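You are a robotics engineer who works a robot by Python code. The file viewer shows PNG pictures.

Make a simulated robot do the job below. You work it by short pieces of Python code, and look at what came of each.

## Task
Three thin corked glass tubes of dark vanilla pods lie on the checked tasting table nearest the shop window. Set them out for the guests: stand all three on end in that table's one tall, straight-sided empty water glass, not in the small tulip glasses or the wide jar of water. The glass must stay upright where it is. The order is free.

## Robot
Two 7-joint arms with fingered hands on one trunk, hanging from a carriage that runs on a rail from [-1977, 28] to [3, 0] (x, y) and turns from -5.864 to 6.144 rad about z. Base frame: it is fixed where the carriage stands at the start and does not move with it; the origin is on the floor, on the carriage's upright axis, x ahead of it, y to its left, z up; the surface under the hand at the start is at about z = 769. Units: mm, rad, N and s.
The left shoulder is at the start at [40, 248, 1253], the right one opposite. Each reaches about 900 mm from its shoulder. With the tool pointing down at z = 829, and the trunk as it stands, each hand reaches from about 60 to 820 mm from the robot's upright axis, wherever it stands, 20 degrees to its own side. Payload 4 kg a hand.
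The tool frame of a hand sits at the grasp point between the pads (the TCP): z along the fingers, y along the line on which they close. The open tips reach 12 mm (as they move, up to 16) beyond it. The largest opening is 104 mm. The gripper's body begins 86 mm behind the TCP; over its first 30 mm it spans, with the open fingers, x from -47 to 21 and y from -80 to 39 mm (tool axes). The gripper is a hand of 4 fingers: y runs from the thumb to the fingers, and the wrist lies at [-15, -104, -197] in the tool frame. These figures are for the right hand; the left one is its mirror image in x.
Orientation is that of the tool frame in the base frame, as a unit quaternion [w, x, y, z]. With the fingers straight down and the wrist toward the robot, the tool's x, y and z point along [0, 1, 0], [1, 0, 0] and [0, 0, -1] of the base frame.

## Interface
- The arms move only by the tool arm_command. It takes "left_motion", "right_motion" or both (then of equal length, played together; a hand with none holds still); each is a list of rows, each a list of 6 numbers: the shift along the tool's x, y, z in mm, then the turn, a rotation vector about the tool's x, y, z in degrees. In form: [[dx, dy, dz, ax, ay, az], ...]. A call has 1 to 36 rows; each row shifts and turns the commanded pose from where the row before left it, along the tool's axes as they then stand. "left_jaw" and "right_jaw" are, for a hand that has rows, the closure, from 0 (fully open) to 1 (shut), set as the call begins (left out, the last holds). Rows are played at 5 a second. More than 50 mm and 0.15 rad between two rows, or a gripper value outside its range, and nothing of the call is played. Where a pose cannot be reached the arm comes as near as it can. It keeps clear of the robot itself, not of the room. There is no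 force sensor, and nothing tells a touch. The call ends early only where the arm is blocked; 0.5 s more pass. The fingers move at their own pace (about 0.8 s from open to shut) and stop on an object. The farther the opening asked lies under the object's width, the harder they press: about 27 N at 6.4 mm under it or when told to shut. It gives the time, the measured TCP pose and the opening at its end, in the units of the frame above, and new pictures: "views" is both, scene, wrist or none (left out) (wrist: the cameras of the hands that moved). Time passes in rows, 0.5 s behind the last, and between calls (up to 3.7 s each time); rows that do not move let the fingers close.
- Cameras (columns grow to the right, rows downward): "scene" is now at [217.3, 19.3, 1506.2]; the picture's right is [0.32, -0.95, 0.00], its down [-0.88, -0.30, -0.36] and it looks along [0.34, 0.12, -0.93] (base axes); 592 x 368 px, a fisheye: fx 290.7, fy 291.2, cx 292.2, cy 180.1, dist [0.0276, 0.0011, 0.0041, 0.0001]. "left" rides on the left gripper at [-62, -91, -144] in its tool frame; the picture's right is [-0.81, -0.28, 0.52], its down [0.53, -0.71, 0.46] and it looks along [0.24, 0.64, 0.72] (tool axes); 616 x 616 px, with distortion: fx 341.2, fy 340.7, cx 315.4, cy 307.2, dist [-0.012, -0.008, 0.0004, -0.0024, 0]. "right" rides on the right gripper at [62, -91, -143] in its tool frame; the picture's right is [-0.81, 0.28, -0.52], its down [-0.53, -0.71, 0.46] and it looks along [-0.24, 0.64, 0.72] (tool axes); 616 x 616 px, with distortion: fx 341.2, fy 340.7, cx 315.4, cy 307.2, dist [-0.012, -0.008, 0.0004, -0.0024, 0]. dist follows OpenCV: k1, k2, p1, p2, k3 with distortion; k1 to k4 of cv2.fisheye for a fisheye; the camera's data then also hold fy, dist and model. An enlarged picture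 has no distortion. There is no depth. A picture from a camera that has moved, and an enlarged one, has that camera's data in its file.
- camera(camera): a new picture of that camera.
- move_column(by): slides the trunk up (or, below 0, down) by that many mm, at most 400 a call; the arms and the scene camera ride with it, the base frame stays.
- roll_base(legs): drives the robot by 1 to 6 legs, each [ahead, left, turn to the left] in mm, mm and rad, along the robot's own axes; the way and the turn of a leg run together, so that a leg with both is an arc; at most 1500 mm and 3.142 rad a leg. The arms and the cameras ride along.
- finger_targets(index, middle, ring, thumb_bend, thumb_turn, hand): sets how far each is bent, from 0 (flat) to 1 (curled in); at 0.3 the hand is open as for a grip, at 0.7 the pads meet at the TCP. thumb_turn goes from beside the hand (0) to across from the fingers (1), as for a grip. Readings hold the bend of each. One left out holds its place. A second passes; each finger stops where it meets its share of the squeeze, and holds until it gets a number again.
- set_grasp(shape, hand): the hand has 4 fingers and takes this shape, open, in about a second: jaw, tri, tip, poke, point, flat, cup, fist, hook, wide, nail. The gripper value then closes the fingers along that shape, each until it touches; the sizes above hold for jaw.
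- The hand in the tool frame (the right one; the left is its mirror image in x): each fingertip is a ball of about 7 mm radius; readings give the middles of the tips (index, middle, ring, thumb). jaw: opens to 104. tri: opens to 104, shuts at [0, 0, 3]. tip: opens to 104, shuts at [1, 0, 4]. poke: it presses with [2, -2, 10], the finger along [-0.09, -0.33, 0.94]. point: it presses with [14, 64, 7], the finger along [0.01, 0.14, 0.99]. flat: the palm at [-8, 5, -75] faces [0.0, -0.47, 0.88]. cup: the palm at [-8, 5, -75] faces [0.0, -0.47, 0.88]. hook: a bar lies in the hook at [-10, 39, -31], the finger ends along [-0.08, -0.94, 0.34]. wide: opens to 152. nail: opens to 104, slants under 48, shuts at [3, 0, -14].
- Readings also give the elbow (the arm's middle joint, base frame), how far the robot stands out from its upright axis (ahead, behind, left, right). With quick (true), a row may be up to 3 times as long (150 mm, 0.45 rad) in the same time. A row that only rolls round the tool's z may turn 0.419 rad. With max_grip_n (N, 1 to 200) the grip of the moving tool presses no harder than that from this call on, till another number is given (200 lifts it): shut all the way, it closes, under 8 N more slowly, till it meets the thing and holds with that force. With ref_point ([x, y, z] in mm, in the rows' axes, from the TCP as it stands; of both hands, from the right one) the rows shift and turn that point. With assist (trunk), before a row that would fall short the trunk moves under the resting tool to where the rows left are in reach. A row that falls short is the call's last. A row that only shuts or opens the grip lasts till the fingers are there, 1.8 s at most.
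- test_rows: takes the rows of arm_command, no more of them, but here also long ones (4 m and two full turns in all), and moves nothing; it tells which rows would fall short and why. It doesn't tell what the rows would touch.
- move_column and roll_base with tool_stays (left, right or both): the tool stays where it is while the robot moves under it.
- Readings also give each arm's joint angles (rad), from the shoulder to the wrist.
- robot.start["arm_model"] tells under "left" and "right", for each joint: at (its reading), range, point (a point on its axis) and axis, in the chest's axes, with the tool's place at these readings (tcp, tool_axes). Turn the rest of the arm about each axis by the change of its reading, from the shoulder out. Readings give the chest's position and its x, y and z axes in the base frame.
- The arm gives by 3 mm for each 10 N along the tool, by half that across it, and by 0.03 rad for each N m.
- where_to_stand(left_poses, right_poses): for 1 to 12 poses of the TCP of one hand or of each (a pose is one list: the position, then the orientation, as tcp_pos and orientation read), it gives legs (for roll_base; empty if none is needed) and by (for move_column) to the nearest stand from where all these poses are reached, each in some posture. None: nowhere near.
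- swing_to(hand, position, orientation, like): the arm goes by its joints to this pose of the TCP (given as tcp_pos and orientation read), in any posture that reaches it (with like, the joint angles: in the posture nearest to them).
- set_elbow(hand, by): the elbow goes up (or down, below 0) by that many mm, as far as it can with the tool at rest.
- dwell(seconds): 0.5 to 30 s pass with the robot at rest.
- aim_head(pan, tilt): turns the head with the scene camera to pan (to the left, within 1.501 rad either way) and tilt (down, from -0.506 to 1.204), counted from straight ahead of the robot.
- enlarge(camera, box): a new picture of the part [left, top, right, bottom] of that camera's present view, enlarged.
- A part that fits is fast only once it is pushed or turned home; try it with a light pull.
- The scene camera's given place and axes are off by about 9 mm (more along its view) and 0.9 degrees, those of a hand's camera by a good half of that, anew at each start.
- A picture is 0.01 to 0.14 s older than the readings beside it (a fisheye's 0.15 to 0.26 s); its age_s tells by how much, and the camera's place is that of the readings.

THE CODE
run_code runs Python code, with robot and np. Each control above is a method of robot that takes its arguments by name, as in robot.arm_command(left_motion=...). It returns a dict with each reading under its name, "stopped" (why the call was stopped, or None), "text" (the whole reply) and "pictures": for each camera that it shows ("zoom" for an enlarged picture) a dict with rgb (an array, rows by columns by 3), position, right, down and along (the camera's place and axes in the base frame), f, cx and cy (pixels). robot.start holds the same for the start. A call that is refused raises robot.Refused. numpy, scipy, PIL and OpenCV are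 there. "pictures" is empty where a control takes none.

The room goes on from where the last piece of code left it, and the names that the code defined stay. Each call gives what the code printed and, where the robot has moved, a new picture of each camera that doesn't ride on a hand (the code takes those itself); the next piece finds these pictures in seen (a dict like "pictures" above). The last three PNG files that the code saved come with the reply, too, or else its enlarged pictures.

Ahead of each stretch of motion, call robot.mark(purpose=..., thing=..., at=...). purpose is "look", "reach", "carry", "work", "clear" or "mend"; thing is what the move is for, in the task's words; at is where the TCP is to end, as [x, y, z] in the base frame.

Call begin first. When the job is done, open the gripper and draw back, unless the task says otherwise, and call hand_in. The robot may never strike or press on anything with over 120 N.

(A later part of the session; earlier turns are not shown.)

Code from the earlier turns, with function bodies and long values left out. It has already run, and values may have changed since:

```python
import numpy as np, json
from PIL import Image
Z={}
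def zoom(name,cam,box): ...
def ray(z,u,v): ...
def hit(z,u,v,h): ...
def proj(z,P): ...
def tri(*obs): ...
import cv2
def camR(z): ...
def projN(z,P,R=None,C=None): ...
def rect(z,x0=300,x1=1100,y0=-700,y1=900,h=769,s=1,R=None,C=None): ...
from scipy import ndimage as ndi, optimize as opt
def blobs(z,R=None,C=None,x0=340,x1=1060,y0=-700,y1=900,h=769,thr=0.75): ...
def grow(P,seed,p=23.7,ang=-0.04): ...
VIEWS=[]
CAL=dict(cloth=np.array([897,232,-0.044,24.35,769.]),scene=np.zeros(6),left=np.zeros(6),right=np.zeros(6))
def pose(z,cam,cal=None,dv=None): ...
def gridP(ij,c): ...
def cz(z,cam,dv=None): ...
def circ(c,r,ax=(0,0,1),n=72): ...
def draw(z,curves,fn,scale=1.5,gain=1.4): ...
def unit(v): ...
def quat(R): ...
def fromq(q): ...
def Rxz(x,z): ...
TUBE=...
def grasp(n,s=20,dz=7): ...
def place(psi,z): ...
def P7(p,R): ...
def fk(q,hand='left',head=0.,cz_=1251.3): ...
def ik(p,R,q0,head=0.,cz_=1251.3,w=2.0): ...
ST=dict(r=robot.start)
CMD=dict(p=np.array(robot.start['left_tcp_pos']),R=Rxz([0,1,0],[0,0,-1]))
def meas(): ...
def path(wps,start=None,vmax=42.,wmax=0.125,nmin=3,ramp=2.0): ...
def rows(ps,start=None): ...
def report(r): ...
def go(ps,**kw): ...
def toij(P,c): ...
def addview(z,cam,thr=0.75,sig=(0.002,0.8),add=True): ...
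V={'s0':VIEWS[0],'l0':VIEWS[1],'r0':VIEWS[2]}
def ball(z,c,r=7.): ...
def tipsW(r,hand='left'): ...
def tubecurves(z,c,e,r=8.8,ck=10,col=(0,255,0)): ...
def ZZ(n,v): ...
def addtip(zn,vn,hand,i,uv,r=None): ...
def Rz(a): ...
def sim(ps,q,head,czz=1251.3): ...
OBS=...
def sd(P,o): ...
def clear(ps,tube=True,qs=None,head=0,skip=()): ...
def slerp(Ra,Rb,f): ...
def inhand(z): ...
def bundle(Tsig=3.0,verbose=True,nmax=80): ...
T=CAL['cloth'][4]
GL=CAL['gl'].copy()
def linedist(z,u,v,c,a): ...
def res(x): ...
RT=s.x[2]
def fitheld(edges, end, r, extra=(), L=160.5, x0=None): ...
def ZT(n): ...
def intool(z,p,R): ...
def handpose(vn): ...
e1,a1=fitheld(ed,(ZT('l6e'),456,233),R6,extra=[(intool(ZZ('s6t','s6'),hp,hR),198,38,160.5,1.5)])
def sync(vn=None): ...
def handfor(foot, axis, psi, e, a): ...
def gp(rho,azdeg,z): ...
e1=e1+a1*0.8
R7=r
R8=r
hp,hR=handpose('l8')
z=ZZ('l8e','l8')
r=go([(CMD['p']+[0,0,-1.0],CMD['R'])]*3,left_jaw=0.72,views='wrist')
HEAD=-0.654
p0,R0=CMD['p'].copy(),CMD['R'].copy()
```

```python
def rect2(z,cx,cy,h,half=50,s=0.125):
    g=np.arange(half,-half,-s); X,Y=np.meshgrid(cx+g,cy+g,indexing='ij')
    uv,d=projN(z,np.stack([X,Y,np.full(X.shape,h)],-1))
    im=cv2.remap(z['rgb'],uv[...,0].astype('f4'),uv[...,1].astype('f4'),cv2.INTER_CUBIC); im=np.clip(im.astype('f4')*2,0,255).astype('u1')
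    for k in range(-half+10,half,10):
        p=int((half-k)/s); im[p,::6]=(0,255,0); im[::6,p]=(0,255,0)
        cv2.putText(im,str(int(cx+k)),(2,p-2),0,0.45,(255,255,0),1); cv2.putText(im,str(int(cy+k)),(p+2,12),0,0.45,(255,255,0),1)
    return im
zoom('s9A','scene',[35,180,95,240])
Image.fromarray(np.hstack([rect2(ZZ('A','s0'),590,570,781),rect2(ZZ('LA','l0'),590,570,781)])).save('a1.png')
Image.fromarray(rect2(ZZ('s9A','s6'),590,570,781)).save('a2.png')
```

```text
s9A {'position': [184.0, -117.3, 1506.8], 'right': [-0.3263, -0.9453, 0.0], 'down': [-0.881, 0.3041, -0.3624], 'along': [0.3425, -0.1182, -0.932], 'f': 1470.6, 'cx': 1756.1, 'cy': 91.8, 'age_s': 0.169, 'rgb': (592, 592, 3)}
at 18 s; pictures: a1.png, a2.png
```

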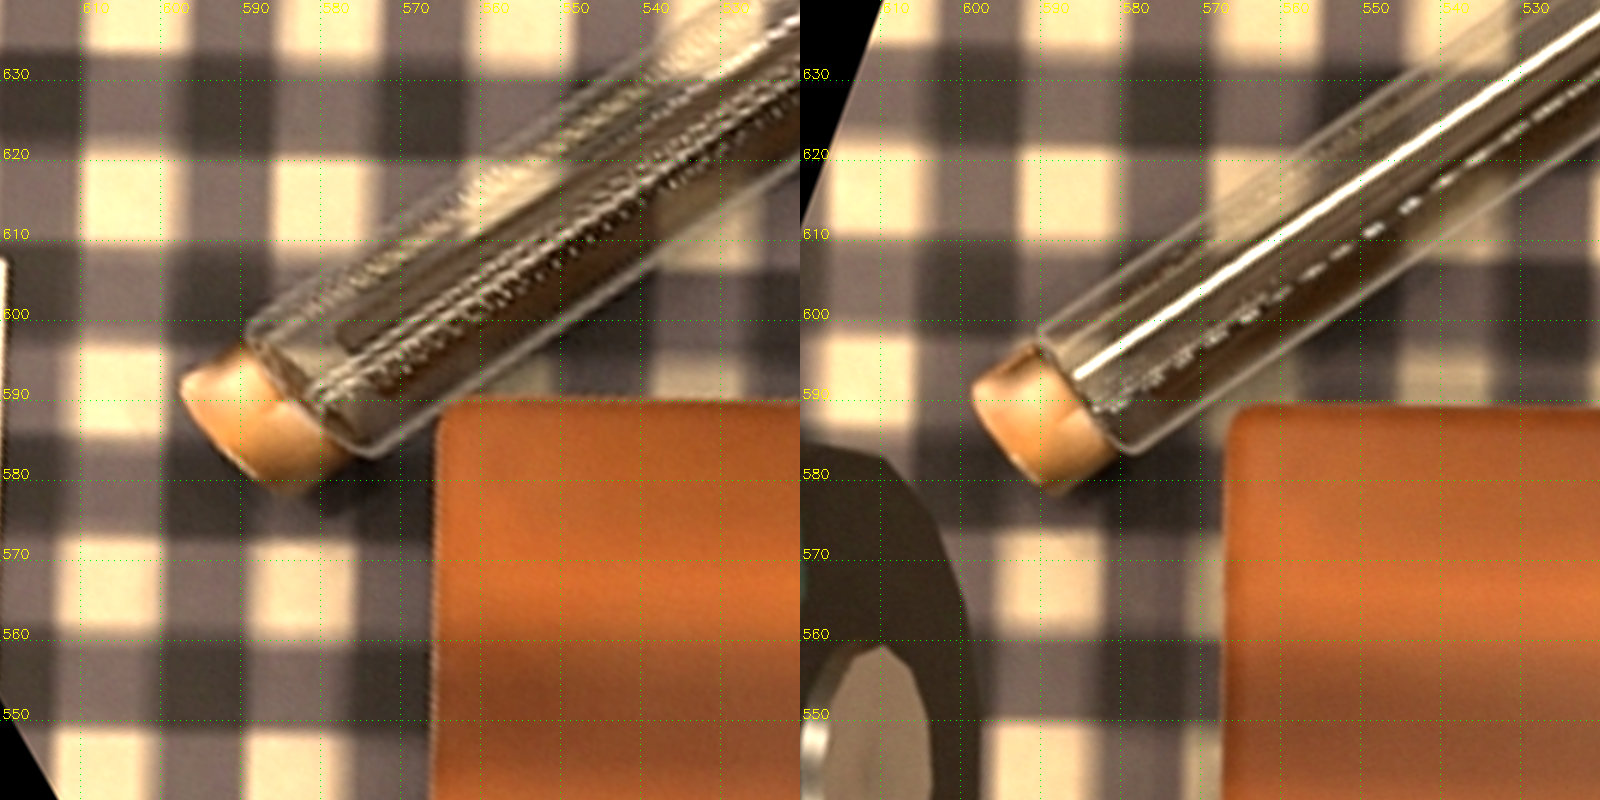

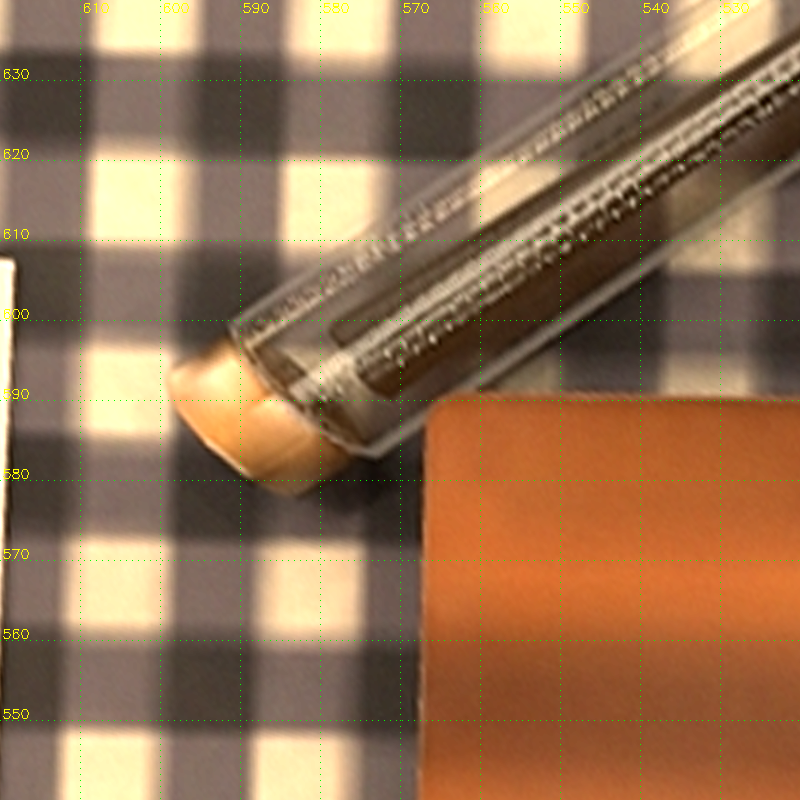

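```python
TUBE['B']=(np.array([605.8,436.9,791.]),np.array([444.9,439.5,791.]))
pg,Rg=grasp('B',s=17,dz=5)
OBS.append(('T1',GL[0]+11,GL[1]-8,10,T,941))
ps=path([(p0+[-4,0,60],R0),(np.array([745,-110,1070.]),slerp(R0,Rg,0.22)),(np.array([680,230,1050.]),slerp(R0,Rg,0.72)),(pg+[0,0,65],Rg)],vmax=45,wmax=0.13)
t=robot.test_rows(left_motion=rows(ps)+[[0,0,65,0,0,0]]); print(len(ps),t['text'])
o=sim(ps,np.array(ST['r']['left_joint angles']),HEAD); print(np.round([q for q,_ in o][::3]+[o[-1][0]],2))
print(clear(ps[2:],tube=False,qs=[q for q,_ in o][2:],head=HEAD)); print(np.round([p for p,_ in ps[:6]]))
```

```text
23 every row is in reach
left fingertips at the last pose, as now bent (base frame): [[582.0, 416.0, 792.0], [599.0, 416.0, 792.0], [615.0, 415.0, 796.0], [589.0, 461.0, 794.0]]
[[ 0.61  0.25 -0.51  1.04 -1.29 -0.21  0.23]
 [ 0.73  0.67 -0.84  1.52 -0.35 -0.53 -0.21]
 [ 0.71  1.14 -0.84  1.91  0.19 -0.61 -0.23]
 [ 0.69  1.62 -0.86  2.04  0.89 -0.42 -0.4 ]
 [ 0.93  1.91 -1.15  1.97  2.06 -0.48 -1.34]
 [ 1.07  2.03 -1.34  1.76  2.42 -0.87 -1.66]
 [ 1.09  2.01 -1.59  1.52  2.56 -1.05 -1.9 ]
 [ 1.11  1.86 -1.9   1.23  2.74 -1.14 -2.13]
 [ 1.11  1.84 -1.93  1.2   2.77 -1.15 -2.16]]
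[('T1', (56, 0, 0)), ('glass', (92, 0, 4)), ('tulip3', (106, 0, 23)), ('tulip2', (110, 0, 22)), ('jar', (114, 10, 0))]
[[ 790. -292.  938.]
 [ 788. -292.  971.]
 [ 781. -280. 1011.]
 [ 772. -245. 1036.]
 [ 764. -205. 1052.]
 [ 756. -163. 1064.]]
at 18 s; pictures: scene
```

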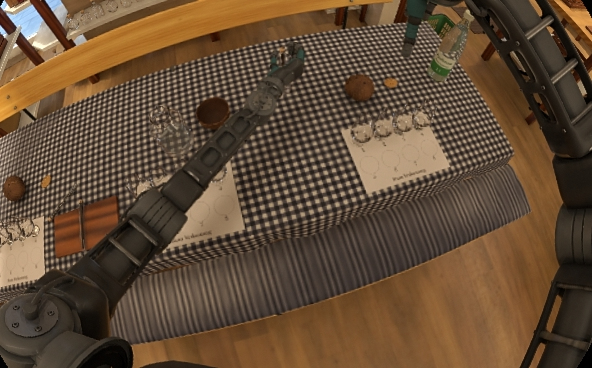

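```python
robot.mark(purpose='reach',thing='vanilla tube on the board',at=[float(v) for v in pg])
r=go(ps,left_jaw=0.64,views='both'); Z['l10']=r['pictures']['left']; R10=r
Image.fromarray(Z['l10']['rgb']).save('l10.png')
zoom('r10g','right',[0,205,105,310]); zoom('s10g','scene',[255,38,315,98])
for n in('r10g','s10g'): draw(Z[n],[],n+'.png',gain=1.8,scale=1.2)
```

```text
t 23.0 stopped None tcp [589.3 435.6 863.8] err [ 0.5 -1.6  2.8] [-0.   -0.23  0.12] w 34.6
 tips [[-6.1, 26.0, 3.9], [11.6, 26.2, 4.0], [27.5, 26.0, 0.6], [-0.7, -26.1, 2.9]] bend [0.55, 0.56, 0.56, 0.56, 1.0]
 q [1.241, 1.864, -2.0, 1.211, 2.69, -1.161, -2.114] elbow [324.4, 468.1, 1259.1] chest [0.1, 0.5, 1251.1] [0.5, -0.8, -0.652]
r10g {'position': [462.2, -327.8, 1353.8], 'right': [-0.2759, -0.8103, 0.5169], 'down': [-0.8902, 0.0125, -0.4555], 'along': [0.3626, -0.5858, -0.7248], 'f': 1933.9, 'cx': 1809.8, 'cy': 594.9, 'age_s': 0.089, 'rgb': (616, 616, 3)}
s10g {'position': [183.9, -117.2, 1505.4], 'right': [-0.3263, -0.9453, -0.0001], 'down': [-0.8811, 0.3042, -0.3622], 'along': [0.3424, -0.1181, -0.9321], 'f': 2208.4, 'cx': 355.5, 'cy': 1199.6, 'age_s': 0.171, 'rgb': (592, 592, 3)}
at 23 s; pictures: scene, l10.png, r10g.png, s10g.png
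```

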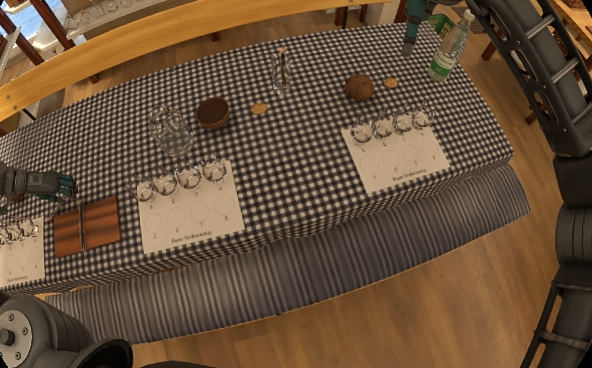

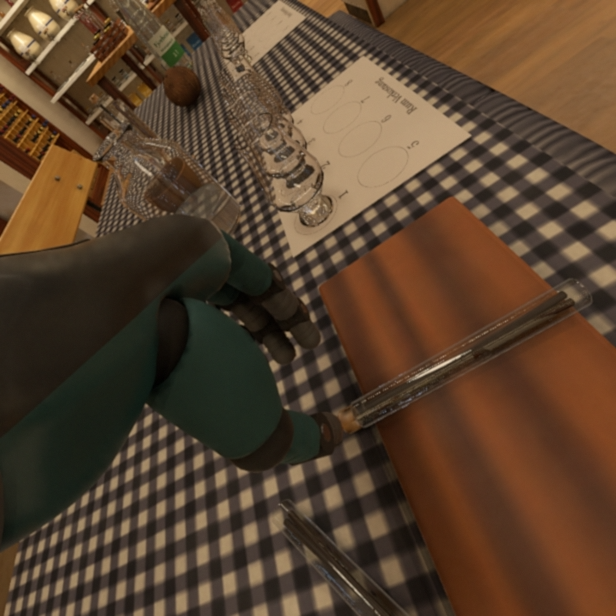

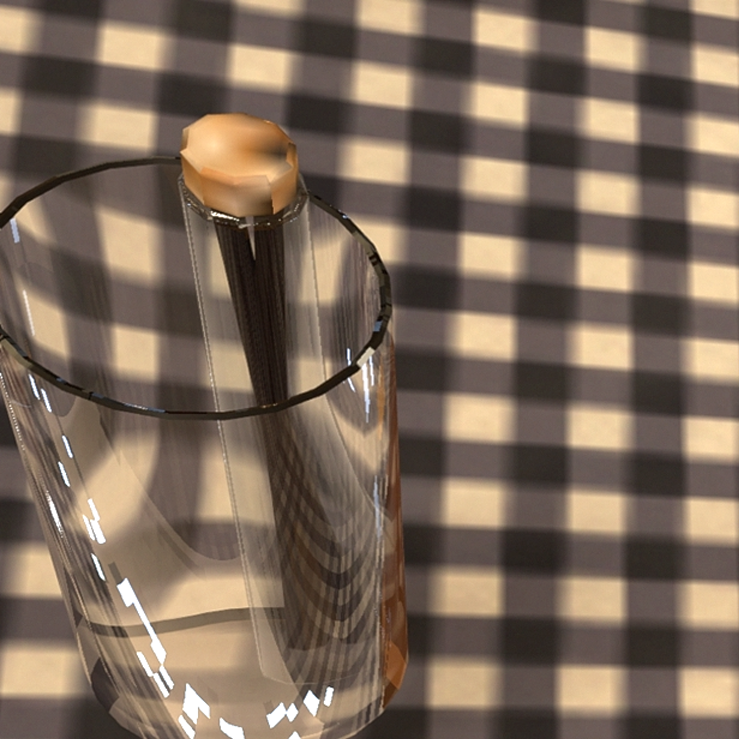

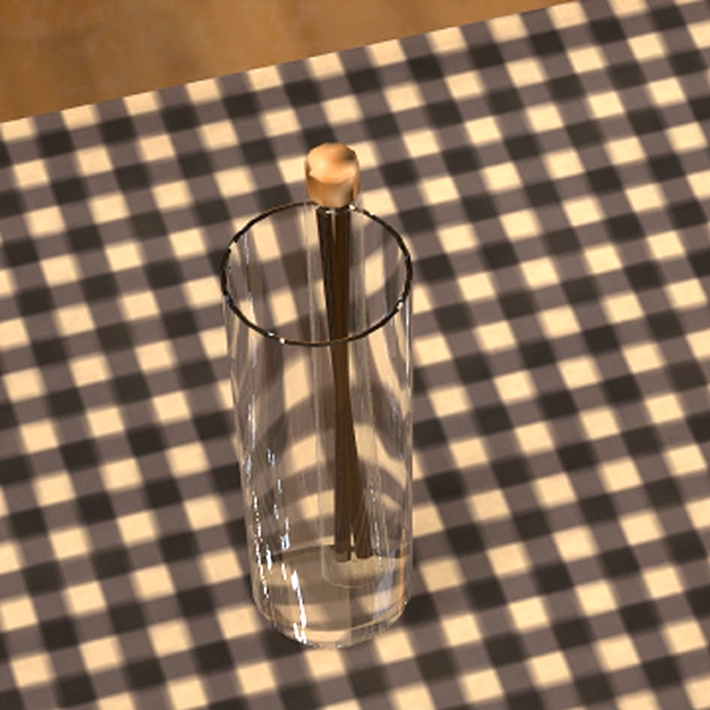

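```python
V['l10']=addview(Z['l10'],'left'); V['l10']['r']=R10
Z['s10']=R10['pictures']['scene']; V['s10']=addview(Z['s10'],'scene',add=False)
hp,hR=handpose('l10'); print(hp.round(1),R10['left_tcp_pos'])
zoom('l10a','left',[290,330,430,470]); zoom('l10b','left',[500,250,610,360]); zoom('l10c','left',[250,480,386,616])
for n in('l10a','l10b'):
    z=ZZ(n,'l10'); draw(z,tubecurves(z,*TUBE['B'],RT),n+'.png',gain=1.8,scale=1)
draw(Z['l10c'],[],'l10c.png',gain=1.8,scale=1)
```

```text
view left 91 of 109 med 0.23 [-0.33 -0.31  0.08] [-0.6 -0.2 -2.5]
view scene 693 of 693 med 0.24 [-0.02 -0.08  0.1 ] [-0.6 -0.8 -0.3]
[588.2 435.3 861.3] [589.3, 435.6, 863.8]
l10a {'position': [526.9, 527.8, 1006.3], 'right': [-0.8049, 0.2893, -0.5182], 'down': [0.545, 0.706, -0.4523], 'along': [0.235, -0.6465, -0.7258], 'f': 1488.2, 'cx': 111.1, 'cy': -99.6, 'age_s': 0.093, 'rgb': (616, 616, 3)}
l10b {'position': [526.9, 527.8, 1006.3], 'right': [-0.8049, 0.2893, -0.5182], 'down': [0.545, 0.706, -0.4523], 'along': [0.235, -0.6465, -0.7258], 'f': 1828.2, 'cx': -997.2, 'cy': 320.6, 'age_s': 0.093, 'rgb': (616, 616, 3)}
l10c {'position': [526.9, 527.8, 1006.3], 'right': [-0.8049, 0.2893, -0.5182], 'down': [0.545, 0.706, -0.4523], 'along': [0.235, -0.6465, -0.7258], 'f': 1490.0, 'cx': 292.8, 'cy': -757.9, 'age_s': 0.093, 'rgb': (616, 616, 3)}
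at 23 s; pictures: l10a.png, l10b.png, l10c.png
```

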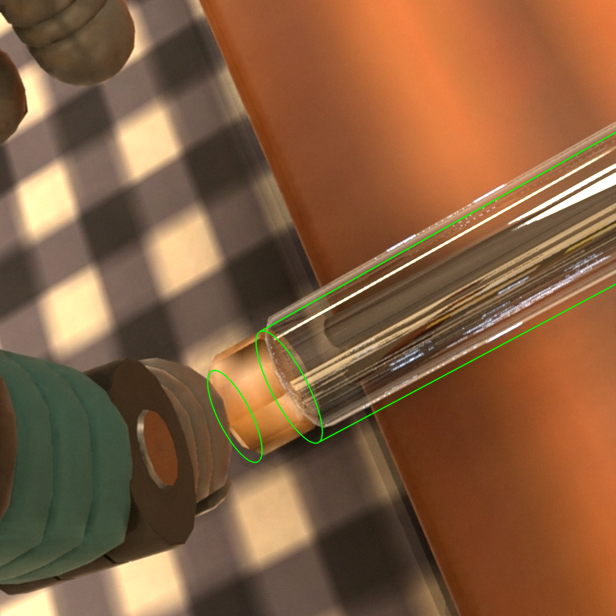

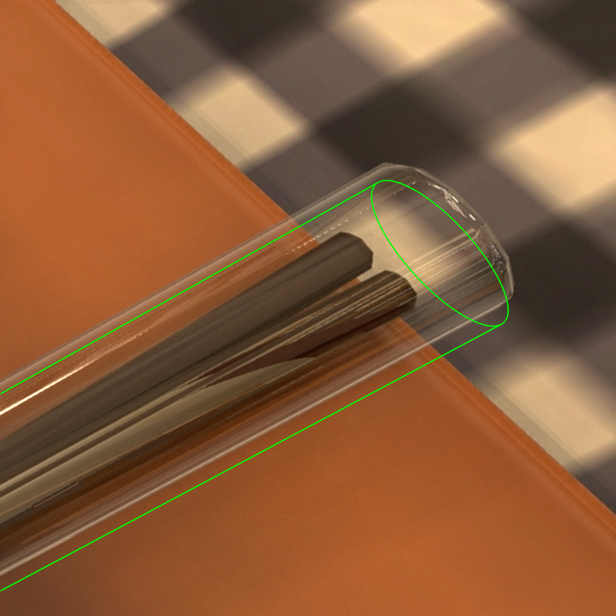

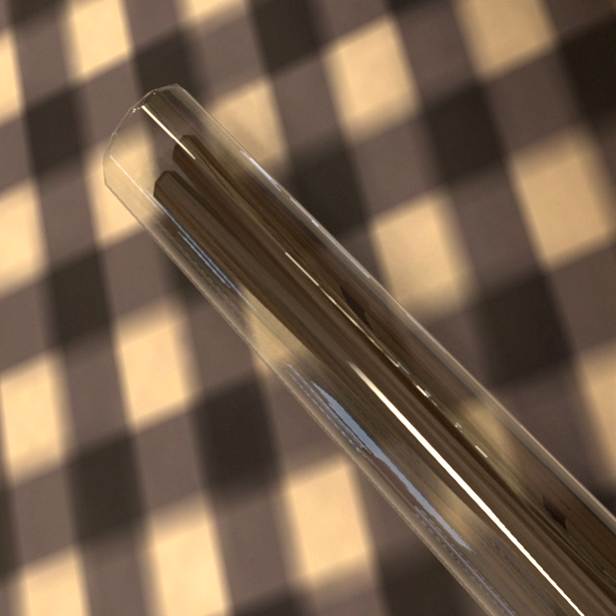

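```python
for n,r_ in(('l7',R7),('l8',R8)): VIEWS.append(V[n])
bundle(verbose=False); T=CAL['cloth'][4]; GL=CAL['gl'].copy(); print(CAL['cloth'].round(2),GL.round(1),V['l10']['dv'].round(3))
def fitlying(edges,pts,c0,e0,zfix=None):
    def res(x):
        zc=x[4] if zfix is None else zfix
        c=np.array([x[0],x[1],zc]); a=np.array([np.cos(x[2]),np.sin(x[2]),0])
        o=[(linedist(z,u,v,c,a)-RT)/0.4 for z,p in edges for u,v in p]
        for z,u,v,s_,sg in pts: o+=list(np.cross(c+a*s_-z['position'],ray(z,u,v))/sg)
        return o+[x[3],(x[4]-c0[2])/20]
    d=e0-c0; s=opt.least_squares(res,[c0[0],c0[1],np.arctan2(d[1],d[0]),0,c0[2]],loss='soft_l1'); x=s.x
    c=np.array([x[0],x[1],x[4] if zfix is None else zfix]); e=c+160*np.array([np.cos(x[2]),np.sin(x[2]),0]); print(c.round(1),e.round(1),s.fun.round(1)); return c,e
ed=[(ZZ('l10a','l10'),[(272,317),(450,209),(610,124),(326,427),(500,334),(610,278)]),(ZZ('l10b','l10'),[(0,378),(200,264),(382,164),(0,574),(250,441),(500,306)])]
pts=[(ZZ('l10a','l10'),298,372,10,0.6),(ZZ('l10b','l10'),445,236,160,0.8),(ZZ('A','s0'),388,241,0,0.8),(ZZ('A','s0'),226,528,160,0.8),(ZZ('LA','l0'),336,143,0,0.8),(ZZ('LA','l0'),540,543,160,0.8)]
TUBE['B']=fitlying(ed,pts,*TUBE['B'])
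hp,hR=handpose('l10'); print(hp.round(1),R10['left_tcp_pos'])
print('A end',tri((ZZ('l10c','l10'),143,135),(ZZ('LA','l0'),228,49),(ZZ('A','s0'),414,131)))
```

```text
[ 8.9997e+02  2.3792e+02 -4.0000e-02  2.4440e+01  7.6877e+02] [ 785.1 -282.8  908.1   28. ] [-3.000e-03 -3.000e-03  1.000e-03 -3.450e-01  1.730e-01 -1.623e+00]
[604.6 436.6 791.9] [444.7 439.1 791.9] [-1.   1.4 -0.2 -0.2 -0.2  0.7 -0.1  0.2 -0.4 -0.3 -0.1 -0.3  0.3  1.6
 -0.6  0.5  0.5 -0.4 -0.5 -0.7 -0.7 -0.6 -1.  -0.7  0.4 -0.9  0.   1.1
  0.4  0.2  0.   0. ]
[588.2 436.2 861.8] [589.3, 435.6, 863.8]
A end (array([678.6, 463.2, 774.1]), [1.0, 1.1, 0.9])
at 23 s; pictures: none, as the robot has not moved
```

```python
sync('l10')
pg,Rg=grasp('B',s=17,dz=5.3)
ps=path([(pg,Rg)],vmax=22,ramp=1.5); print(len(ps),pg)
r=go(ps,views='wrist'); Z['l11']=r['pictures']['left']; R11=r
V['l11']=addview(Z['l11'],'left',add=False); hp,hR=handpose('l11'); print(hp.round(1))
zoom('l11a','left',[240,290,420,470])
z=ZZ('l11a','l11'); draw(z,tubecurves(z,*TUBE['B'],RT),'l11a.png',gain=2)
zoom('s11a','scene',[50,175,110,235])
```

```text
5 [587.64915501 436.89598283 797.21407692]
t 24.4 stopped None tcp [587.8 439.1 798.4] err [0.2 2.2 1.2] [0.23 0.23 0.19] w 35.3
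 tips [[-6.1, 26.0, 3.9], [11.6, 26.2, 4.0], [27.5, 26.0, 0.6], [-0.7, -26.1, 2.9]] bend [0.55, 0.56, 0.56, 0.56, 1.0]
 q [1.539, 1.712, -2.492, 1.042, 2.882, -1.119, -2.274] elbow [362.8, 447.2, 1228.9] chest [0.4, 0.5, 1251.2] [0.5, -0.8, -0.652]
view left 48 of 52 med 0.58 [-0.23 -0.18 -0.01] [-1.9  0.1 -1.3]
[586.9 438.4 795.8]
l11a {'position': [528.3, 529.9, 940.6], 'right': [-0.8097, 0.2883, -0.5113], 'down': [0.5396, 0.7084, -0.455], 'along': [0.231, -0.6442, -0.7291], 'f': 1159.4, 'cx': 256.7, 'cy': 58.7, 'age_s': 0.086, 'rgb': (616, 616, 3)}
s11a {'position': [184.1, -117.2, 1505.6], 'right': [-0.3263, -0.9453, -0.0002], 'down': [-0.8809, 0.3042, -0.3625], 'along': [0.3428, -0.1181, -0.932], 'f': 1615.9, 'cx': 1745.5, 'cy': 116.4, 'age_s': 0.163, 'rgb': (592, 592, 3)}
at 24 s; pictures: scene, l11a.png
```

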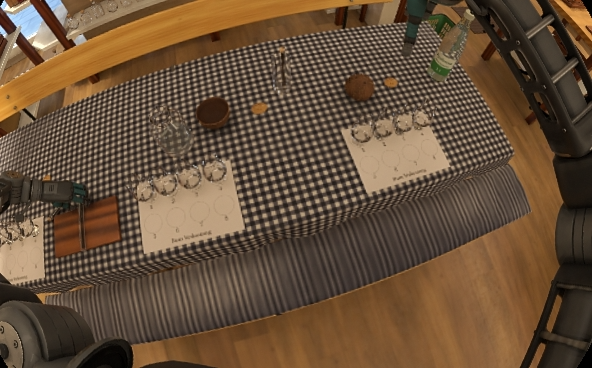

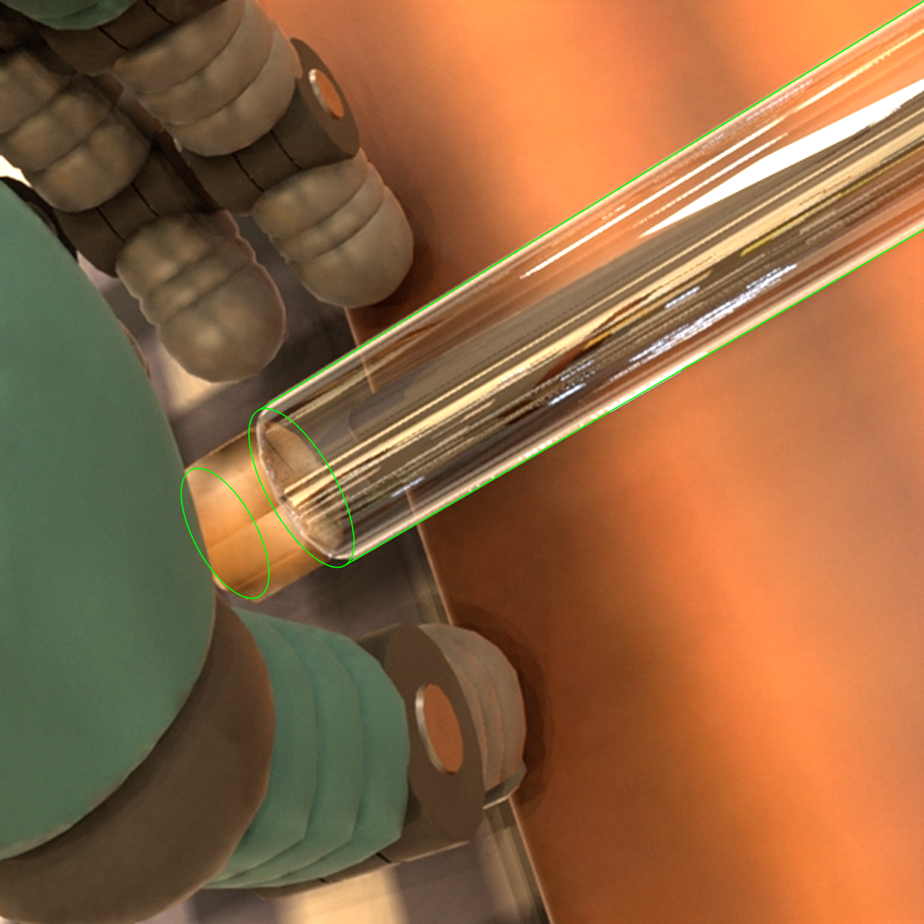

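```python
sync()
r=go([(CMD['p'],CMD['R'])],left_jaw=1.0,max_grip_n=12,views='wrist'); Z['l12']=r['pictures']['left']
tp=np.array(r['left_fingertips'])
if 26<tp[0,1]-tp[3,1]<33 and 9<tp[1,1]<17:
    robot.mark(purpose='carry',thing='second vanilla tube to the tall water glass',at=[float(GL[0]),float(GL[1]),925.])
    p0,R0=CMD['p'].copy(),CMD['R'].copy()
    r=go([(p0+[0,0,8],R0),(p0+[0,0,24],R0),(p0+[0,0,45],R0)],views='wrist'); Z['l13']=r['pictures']['left']; R13=r
    Image.fromarray(np.hstack([Z['l12']['rgb'],Z['l13']['rgb']])).save('l13.png')
else: Image.fromarray(Z['l12']['rgb']).save('l12.png')
```

```text
t 25.7 stopped None tcp [587.4 439.  798.2] err [-0.4 -0.1 -0.2] [ 0.    0.23 -0.23] w 12.8
 tips [[-6.0, 12.8, 4.5], [11.2, 12.8, 4.1], [28.6, 6.0, 1.7], [-0.4, -15.8, 3.2]] bend [0.65, 0.66, 0.7, 0.64, 1.0]
 q [1.541, 1.712, -2.492, 1.044, 2.878, -1.119, -2.272] elbow [357.7, 443.5, 1227.2] chest [0.3, 0.4, 1251.1] [0.5, -0.8, -0.652]
t 26.9 stopped None tcp [587.5 439.9 841.1] err [-0.3  0.8 -2.3] [-0.    0.   -0.34] w 12.7
 tips [[-7.0, 11.7, 4.3], [10.1, 13.7, 3.5], [27.7, 5.7, -0.2], [0.8, -15.8, 2.8]] bend [0.66, 0.66, 0.7, 0.64, 1.0]
 q [1.48, 1.841, -2.218, 1.145, 2.644, -1.176, -2.119] elbow [327.4, 466.6, 1238.1] chest [0.1, 0.3, 1251.1] [0.5, -0.8, -0.652]
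at 27 s; pictures: scene, l13.png
```

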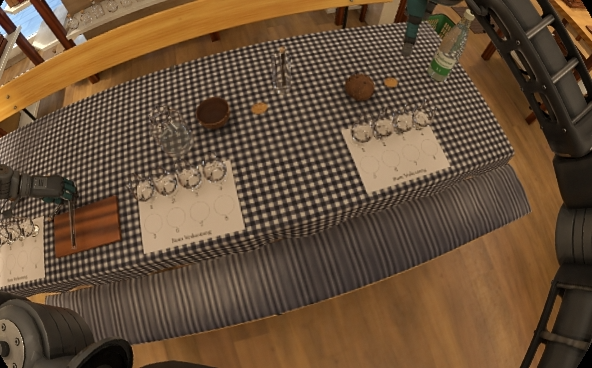

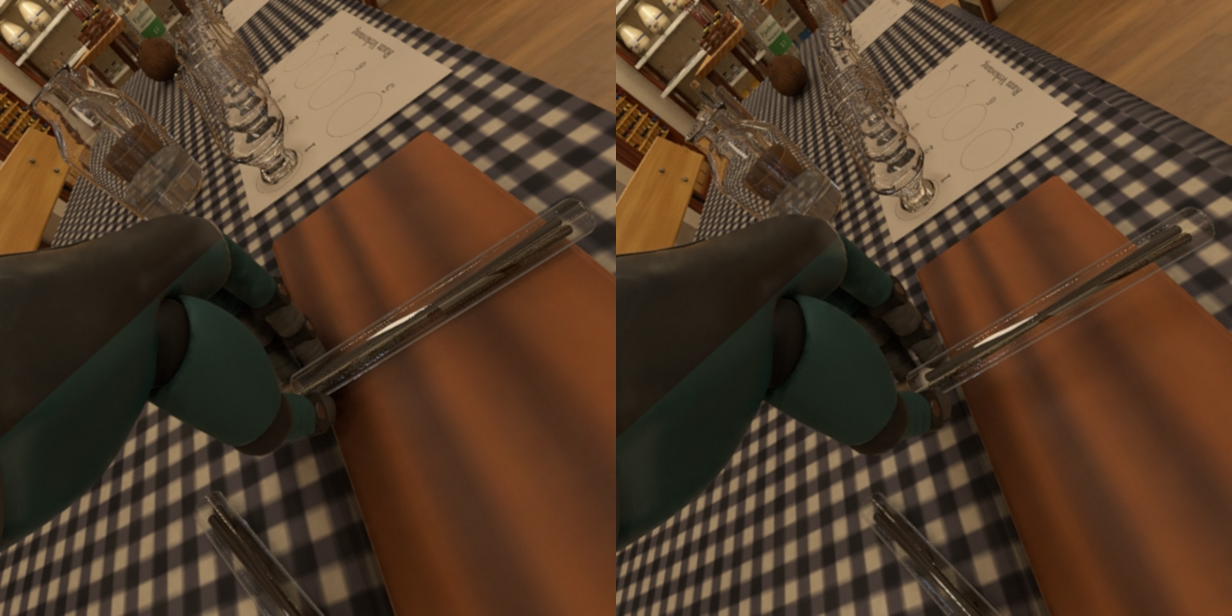

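```python
V['s10']=addview(Z['s10'],'scene',add=False)
t=tri((ZZ('r10g','r6'),198,123),(ZZ('s10g','s10'),277,135)); print(t,(t[0]-GL[:3]).round(1))
for h in(936,938,940,942): print(h,(hit(ZZ('r10g','r6'),198,123,h)-GL[:3]).round(1),(hit(ZZ('s10g','s10'),277,135,h)-GL[:3]).round(1))
V['l9']=addview(Z['l9'],'left',add=False)
print('lip',tri((ZZ('l9a','l9'),177/1.2,513/1.2),(ZZ('r10g','r6'),242/1.2,187/1.2),(ZZ('s10g','s10'),333/1.2,188/1.2))[0]-GL[:3])
T1=np.array([GL[0]+10.5,GL[1]-7.5])
for n,v in(('r10g','r6'),('s10g','s10'),('l9a','l9')):
    z=ZZ(n,v); draw(z,[(circ(GL[:3],GL[3]),(255,0,0))]+tubecurves(z,[*T1,939],[*T1,779],RT),n+'.png',gain=1.8,scale=1.2)
```

```text
view scene 694 of 694 med 0.24 [-0.01 -0.09  0.1 ] [-0.8 -1.  -0.5]
(array([ 792.2, -291.1,  939.1]), [0.7, 0.7]) [ 7.1 -8.3 31. ]
936 [10.3 -7.7 27.9] [ 9.5 -9.5 27.9]
938 [ 8.7 -7.9 29.9] [ 7.4 -8.9 29.9]
940 [ 7.2 -8.1 31.9] [ 5.3 -8.3 31.9]
942 [ 5.6 -8.3 33.9] [ 3.2 -7.7 33.9]
view left 65 of 68 med 0.18 [ 0.04 -0.11 -0.18] [2.4 0.8 1.5]
lip [ 6.58511436 -7.51324615 22.08413183]
at 27 s; pictures: r10g.png, s10g.png, l9a.png
```

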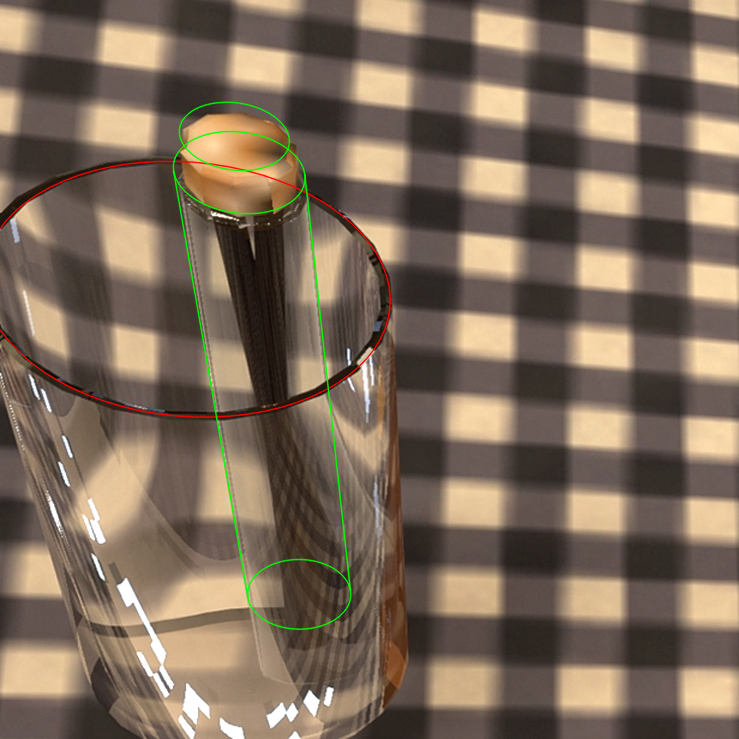

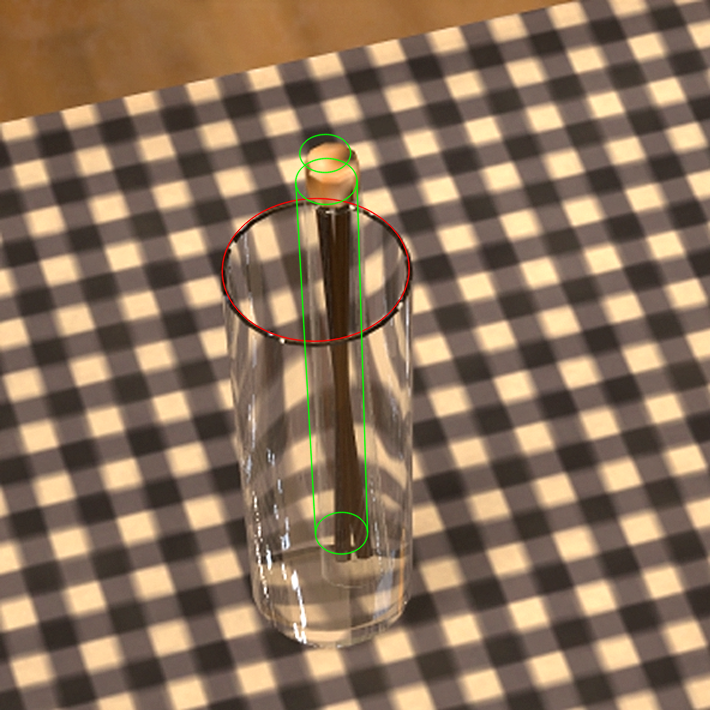

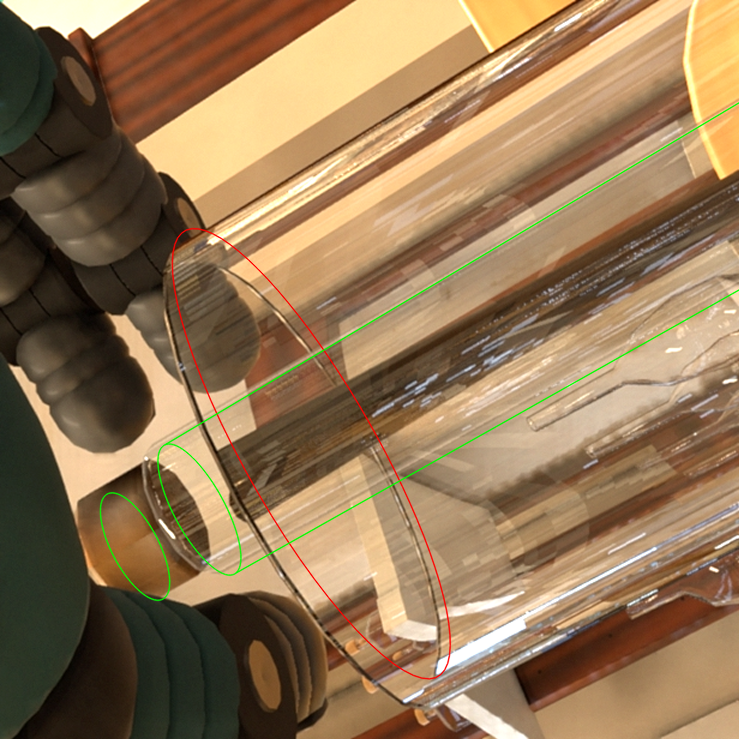

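```python
T1=np.array([GL[0]+7.8,GL[1]-8.1]); OBS[-1]=('T1',T1[0],T1[1],9,T,941)
zoom('l13e','left',[496,170,616,290]); zoom('l13a','left',[260,300,400,440])
for n in('l13e','l13a'):
    z=ZT(n); draw(z,tubecurves(z,e1+a1*160,e1,RT),n+'.png',gain=1.8,scale=1)
sync(); p0,R0=CMD['p'].copy(),CMD['R'].copy()
PSI2=-0.55; AZ2=96
ax2=unit(gp(17,AZ2,945)-gp(13,AZ2,785))
pA=handfor(gp(17,AZ2,958),ax2,PSI2,e1,a1); pB=handfor(gp(13,AZ2,785),ax2,PSI2,e1,a1)
ps=path([(np.array([630,380,1010.]),slerp(R0,pA[1],0.2)),(np.array([720,130,1135.]),slerp(R0,pA[1],0.62)),(np.array([775,-170,1125.]),slerp(R0,pA[1],0.95)),pA],vmax=42,wmax=0.12)
dn=path([pB],start=pA,vmax=25)
print(len(ps),robot.test_rows(left_motion=rows(ps+dn))['text'])
o=sim(ps+dn,np.array(ST['r']['left_joint angles']),HEAD); qs=[q for q,_ in o]; print(np.round(qs[::3]+[qs[-1]],2),fk(qs[-1],'left',HEAD)[2][3])
print(clear(ps,qs=qs,head=HEAD)); print(clear(dn,qs=qs[len(ps):],head=HEAD,skip=('glass',)))
```

```text
l13e {'position': [528.4, 531.5, 983.4], 'right': [-0.8081, 0.2888, -0.5133], 'down': [0.5419, 0.7061, -0.4559], 'along': [0.2309, -0.6465, -0.7271], 'f': 1655.7, 'cx': -883.6, 'cy': 692.2, 'age_s': 0.095, 'rgb': (616, 616, 3)}
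l13a {'position': [528.4, 531.5, 983.4], 'right': [-0.8081, 0.2888, -0.5133], 'down': [0.5419, 0.7061, -0.4559], 'along': [0.2309, -0.6465, -0.7271], 'f': 1493.6, 'cx': 242.9, 'cy': 31.6, 'age_s': 0.095, 'rgb': (616, 616, 3)}
24 left hand would fall short: row 17, 18, 19, 20, 21, 22, 23, 24 (row 17: joint 5 at its end (1 is at the shoulder); short by 8.0 mm and 0.017 rad; another posture of the arm reaches the last pose; with assist the robot looks for a place from which the rows are in reach)
left fingertips at the last pose, as now bent (base frame): [[777.0, -279.0, 923.0], [776.0, -279.0, 940.0], [777.0, -271.0, 956.0], [790.0, -255.0, 929.0]]
[[ 1.47  1.87 -2.16  1.18  2.6  -1.18 -2.1 ]
 [ 1.43  2.05 -1.8   1.41  2.46 -1.23 -1.98]
 [ 1.48  2.12 -1.61  1.61  2.43 -1.16 -1.94]
 [ 1.56  2.06 -1.56  1.77  2.42 -0.95 -1.94]
 [ 1.63  1.92 -1.63  1.88  2.42 -0.64 -2.06]
 [ 1.76  1.68 -1.87  1.87  2.68 -0.3  -2.49]
 [ 0.81  1.32 -0.92  1.73  2.77 -0.15 -2.83]
 [ 0.91  0.96 -0.97  1.5   2.64 -0.1  -2.95]
 [ 0.87  0.81 -0.9   1.39  2.55 -0.13 -3.  ]
 [ 0.64  0.6  -0.57  1.27  2.24 -0.28 -3.  ]
 [ 0.5   0.14  0.07  1.12  1.57 -0.67 -3.  ]
 [ 0.49  0.15  0.06  1.1   1.57 -0.65 -3.  ]] [352.9216773  103.80523966 981.96857209]
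[('T1', (22, 23, 19)), ('glass', (52, 23, 19)), ('jar', (69, 14, 19)), ('tulip0', (135, 9, 19)), ('tulip4', (137, 0, 17))]
[('T1', (4, 7, 0)), ('bowl', (14, 8, 17)), ('tulip3', (36, 8, 36)), ('tulip2', (43, 8, 35)), ('jar', (64, 8, 16))]
at 27 s; pictures: scene, l13e.png, l13a.png
```

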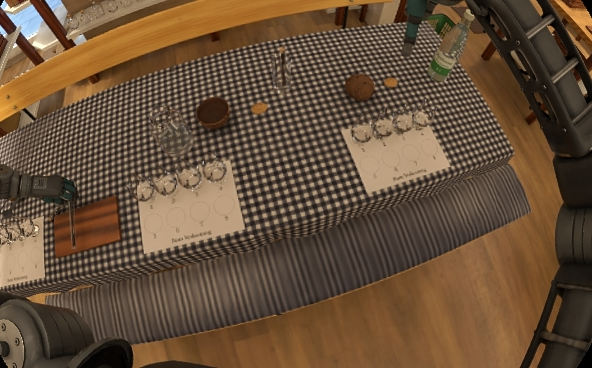

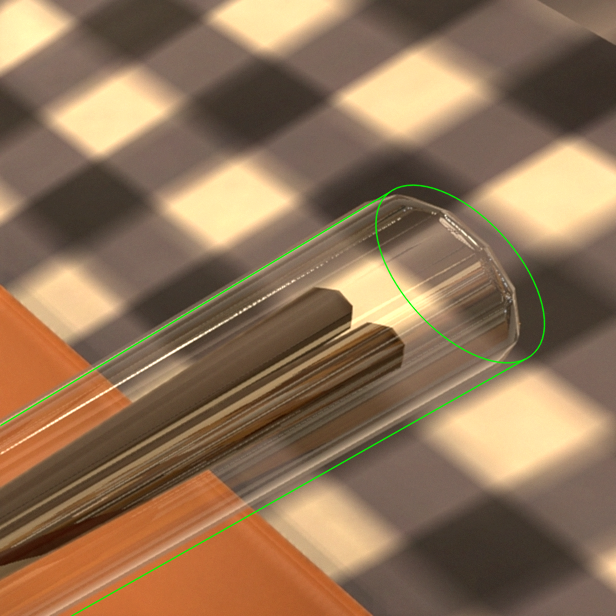

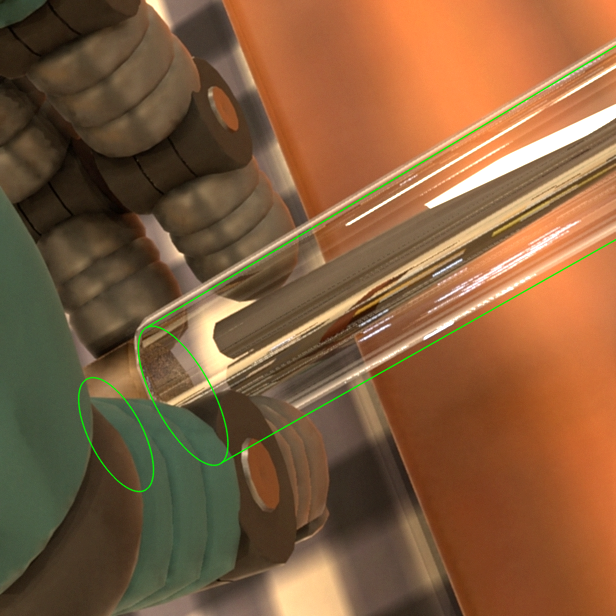

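```python
print('bowl',tri((cz(rect_z,'scene',V['s0']['dv']) if False else ZZ('G','s0'),0,0),(ZZ('G','s0'),1,1)) if False else '')
zoom('bw','scene',[190,90,240,140])
def rayN(z,u,v):
    def res(d): return projN(z,z['position']+unit(z['along']+d[0]*z['right']+d[1]*z['down'])*500)[0]-[u,v]
    d=opt.least_squares(res,[0,0]).x; return unit(z['along']+d[0]*z['right']+d[1]*z['down'])
zr=cz(Z['right0'],'right',V['r0']['dv']); zb=ZZ('bw','s10')
for h in(45,55,65): 
    d=rayN(zr,200,420); print(h,(zr['position']+d*(T+h-zr['position'][2])/d[2]).round(1))
qa=np.array(ST['r']['left_joint angles'])
for psim in(0.0,-0.2):
  Rm=handfor(gp(17,AZ2,958),ax2,psim,e1,a1)[1]
  ps=path([(np.array([635,350,1020.]),slerp(R0,Rm,0.14)),(np.array([700,130,1120.]),slerp(R0,Rm,0.48)),(np.array([755,-110,1125.]),slerp(R0,Rm,0.85)),pA],vmax=42,wmax=0.12)
  print(len(ps),robot.test_rows(left_motion=rows(ps+dn))['text'])
  o=sim(ps+dn,qa,HEAD); qs=[q for q,_ in o]; print(np.round(qs[::3]+[qs[-1]],2),fk(qs[-1],'left',HEAD)[2][3])
  print(clear(ps,qs=qs,head=HEAD)); print(clear(dn,qs=qs[len(ps):],head=HEAD,skip=('glass',)))
```

```text
bowl 
bw {'position': [183.9, -117.4, 1505.4], 'right': [-0.3263, -0.9453, 0.0001], 'down': [-0.881, 0.3041, -0.3623], 'along': [0.3425, -0.1184, -0.932], 'f': 2208.4, 'cx': 913.5, 'cy': 816.8, 'age_s': 0.173, 'rgb': (592, 592, 3)}
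45 [733.7 -50.4 813.8]
55 [730.6 -49.  823.8]
65 [727.5 -47.7 833.8]
24 every row is in reach
left fingertips at the last pose, as now bent (base frame): [[776.0, -278.0, 922.0], [776.0, -279.0, 939.0], [777.0, -270.0, 956.0], [790.0, -255.0, 928.0]]
[[ 1.46  1.87 -2.15  1.18  2.6  -1.18 -2.08]
 [ 1.39  2.03 -1.76  1.45  2.39 -1.2  -1.83]
 [ 1.39  2.08 -1.52  1.7   2.28 -1.1  -1.61]
 [ 1.38  2.02 -1.38  1.93  2.09 -0.84 -1.38]
 [ 1.33  1.83 -1.33  2.11  1.35 -0.54 -0.76]
 [ 1.31  1.47 -1.4   2.09  0.39 -0.68 -0.06]
 [ 1.22  1.16 -1.38  1.86 -0.08 -0.59  0.1 ]
 [ 0.99  0.94 -1.1   1.54 -0.44 -0.09  0.16]
 [ 0.89  0.82 -0.93  1.39 -0.49  0.12  0.05]
 [ 0.71  0.68 -0.74  1.27 -0.51  0.22 -0.13]
 [ 0.61  0.51 -0.59  1.07 -0.51  0.37 -0.34]
 [ 0.6   0.46 -0.55  0.99 -0.51  0.43 -0.41]] [ 413.02870989  159.69404713 1020.96438325]
[('T1', (22, 23, 19)), ('glass', (52, 23, 19)), ('jar', (73, 13, 19)), ('tulip0', (137, 8, 19)), ('tulip1', (137, 11, 19))]
[('T1', (4, 7, 0)), ('bowl', (14, 8, 17)), ('tulip3', (35, 8, 36)), ('tulip2', (43, 8, 35)), ('jar', (48, 8, 37))]
23 every row is in reach
left fingertips at the last pose, as now bent (base frame): [[777.0, -279.0, 923.0], [776.0, -279.0, 940.0], [777.0, -271.0, 956.0], [790.0, -255.0, 929.0]]
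[[ 1.47  1.87 -2.16  1.18  2.6  -1.18 -2.09]
 [ 1.4   2.03 -1.77  1.44  2.4  -1.21 -1.85]
 [ 1.41  2.07 -1.54  1.67  2.31 -1.13 -1.66]
 [ 1.43  2.02 -1.43  1.88  2.19 -0.89 -1.51]
 [ 1.36  1.87 -1.38  2.05  1.73 -0.5  -1.16]
 [ 1.37  1.56 -1.47  2.07  0.54 -0.43 -0.22]
 [ 1.19  1.23 -1.35  1.84 -0.08 -0.36  0.1 ]
 [ 0.93  0.87 -1.    1.45 -0.38  0.06  0.01]
 [ 0.84  0.79 -0.89  1.36 -0.41  0.14 -0.07]
 [ 0.68  0.64 -0.72  1.21 -0.43  0.26 -0.26]
 [ 0.62  0.49 -0.6   1.01 -0.43  0.41 -0.44]
 [ 0.62  0.48 -0.59  0.99 -0.43  0.42 -0.46]] [ 416.80285103  162.43078933 1024.65892327]
[('T1', (22, 22, 19)), ('glass', (52, 22, 19)), ('jar', (72, 14, 19)), ('tulip1', (136, 12, 19)), ('tulip0', (138, 8, 19))]
[('T1', (4, 7, 0)), ('bowl', (14, 8, 17)), ('tulip3', (37, 8, 36)), ('tulip2', (44, 8, 35)), ('jar', (48, 8, 37))]
at 27 s; pictures: scene, 098_zoom.png
```

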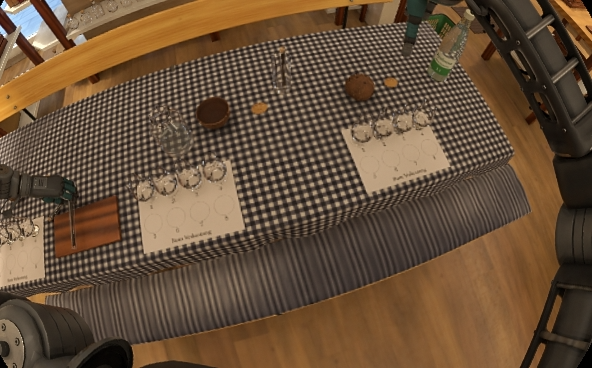

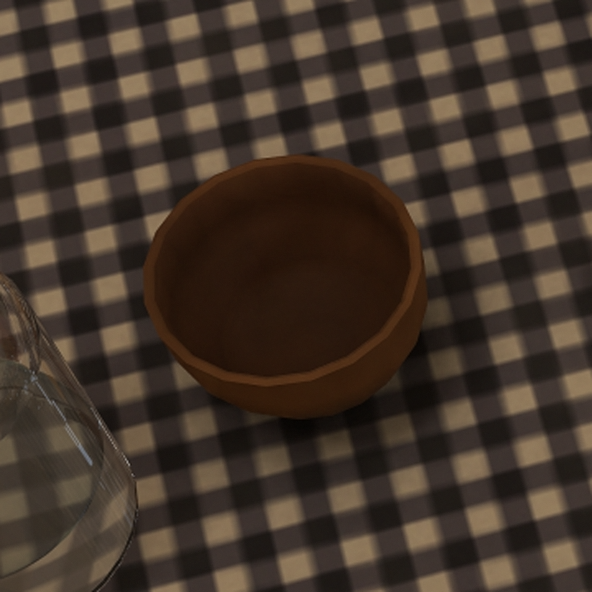

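```python
for h in(45,55,65): print(h,hit(zb,283,269,T+h).round(1),np.linalg.norm(hit(zb,145,290,T+h)-hit(zb,422,250,T+h)).round(1))
Rm=handfor(gp(17,AZ2,958),ax2,0.0,e1,a1)[1]
ps=path([(np.array([635,350,1020.]),slerp(R0,Rm,0.14)),(np.array([700,130,1120.]),slerp(R0,Rm,0.48)),(np.array([755,-110,1125.]),slerp(R0,Rm,0.85)),pA],vmax=42,wmax=0.12)
r=go(ps,views='both'); Z['l14']=r['pictures']['left']; Z['s14']=r['pictures']['scene']; R14=r
zoom('l14e','left',[496,170,616,290]); zoom('l14a','left',[260,300,400,440]); zoom('s14t','scene',[245,0,315,70])
Image.fromarray(Z['l14']['rgb']).save('l14.png')
for n in('l14e','l14a'): draw(Z[n],[],n+'.png',gain=1.8,scale=1)
```

```text
45 [740.5 -50.8 813.8] 104.8
55 [732.5 -51.8 823.8] 103.4
65 [724.6 -52.7 833.8] 101.9
t 32.2 stopped None tcp [ 779.1 -261.9 1101.7] err [ 0.5 -0.3  0.8] [-0.1  -0.02 -0.08] w 12.8
 tips [[-7.0, 11.7, 4.3], [10.1, 12.0, 3.5], [27.7, 5.7, -0.2], [-1.2, -15.2, 3.3]] bend [0.66, 0.66, 0.7, 0.64, 1.0]
 q [0.86, 0.806, -0.878, 1.393, -0.658, 0.134, 0.194] elbow [472.4, 225.1, 1110.7] chest [0.1, 0.2, 1255.2] [0.5, -0.8, -0.652]
l14e {'position': [704.6, -110.6, 1035.0], 'right': [0.577, -0.0554, -0.815], 'down': [0.7666, 0.3809, 0.5169], 'along': [0.2819, -0.9229, 0.2622], 'f': 1655.7, 'cx': -883.6, 'cy': 692.2, 'age_s': 0.115, 'rgb': (616, 616, 3)}
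l14a {'position': [704.6, -110.6, 1035.0], 'right': [0.577, -0.0554, -0.815], 'down': [0.7666, 0.3809, 0.5169], 'along': [0.2819, -0.9229, 0.2622], 'f': 1493.6, 'cx': 242.9, 'cy': 31.6, 'age_s': 0.115, 'rgb': (616, 616, 3)}
s14t {'position': [183.8, -117.2, 1508.2], 'right': [-0.3262, -0.9453, 0.0], 'down': [-0.8811, 0.3041, -0.3622], 'along': [0.3424, -0.1182, -0.9321], 'f': 1892.9, 'cx': 387.1, 'cy': 1341.1, 'age_s': 0.193, 'rgb': (592, 592, 3)}
at 32 s; pictures: scene, l14.png, l14e.png, l14a.png
```

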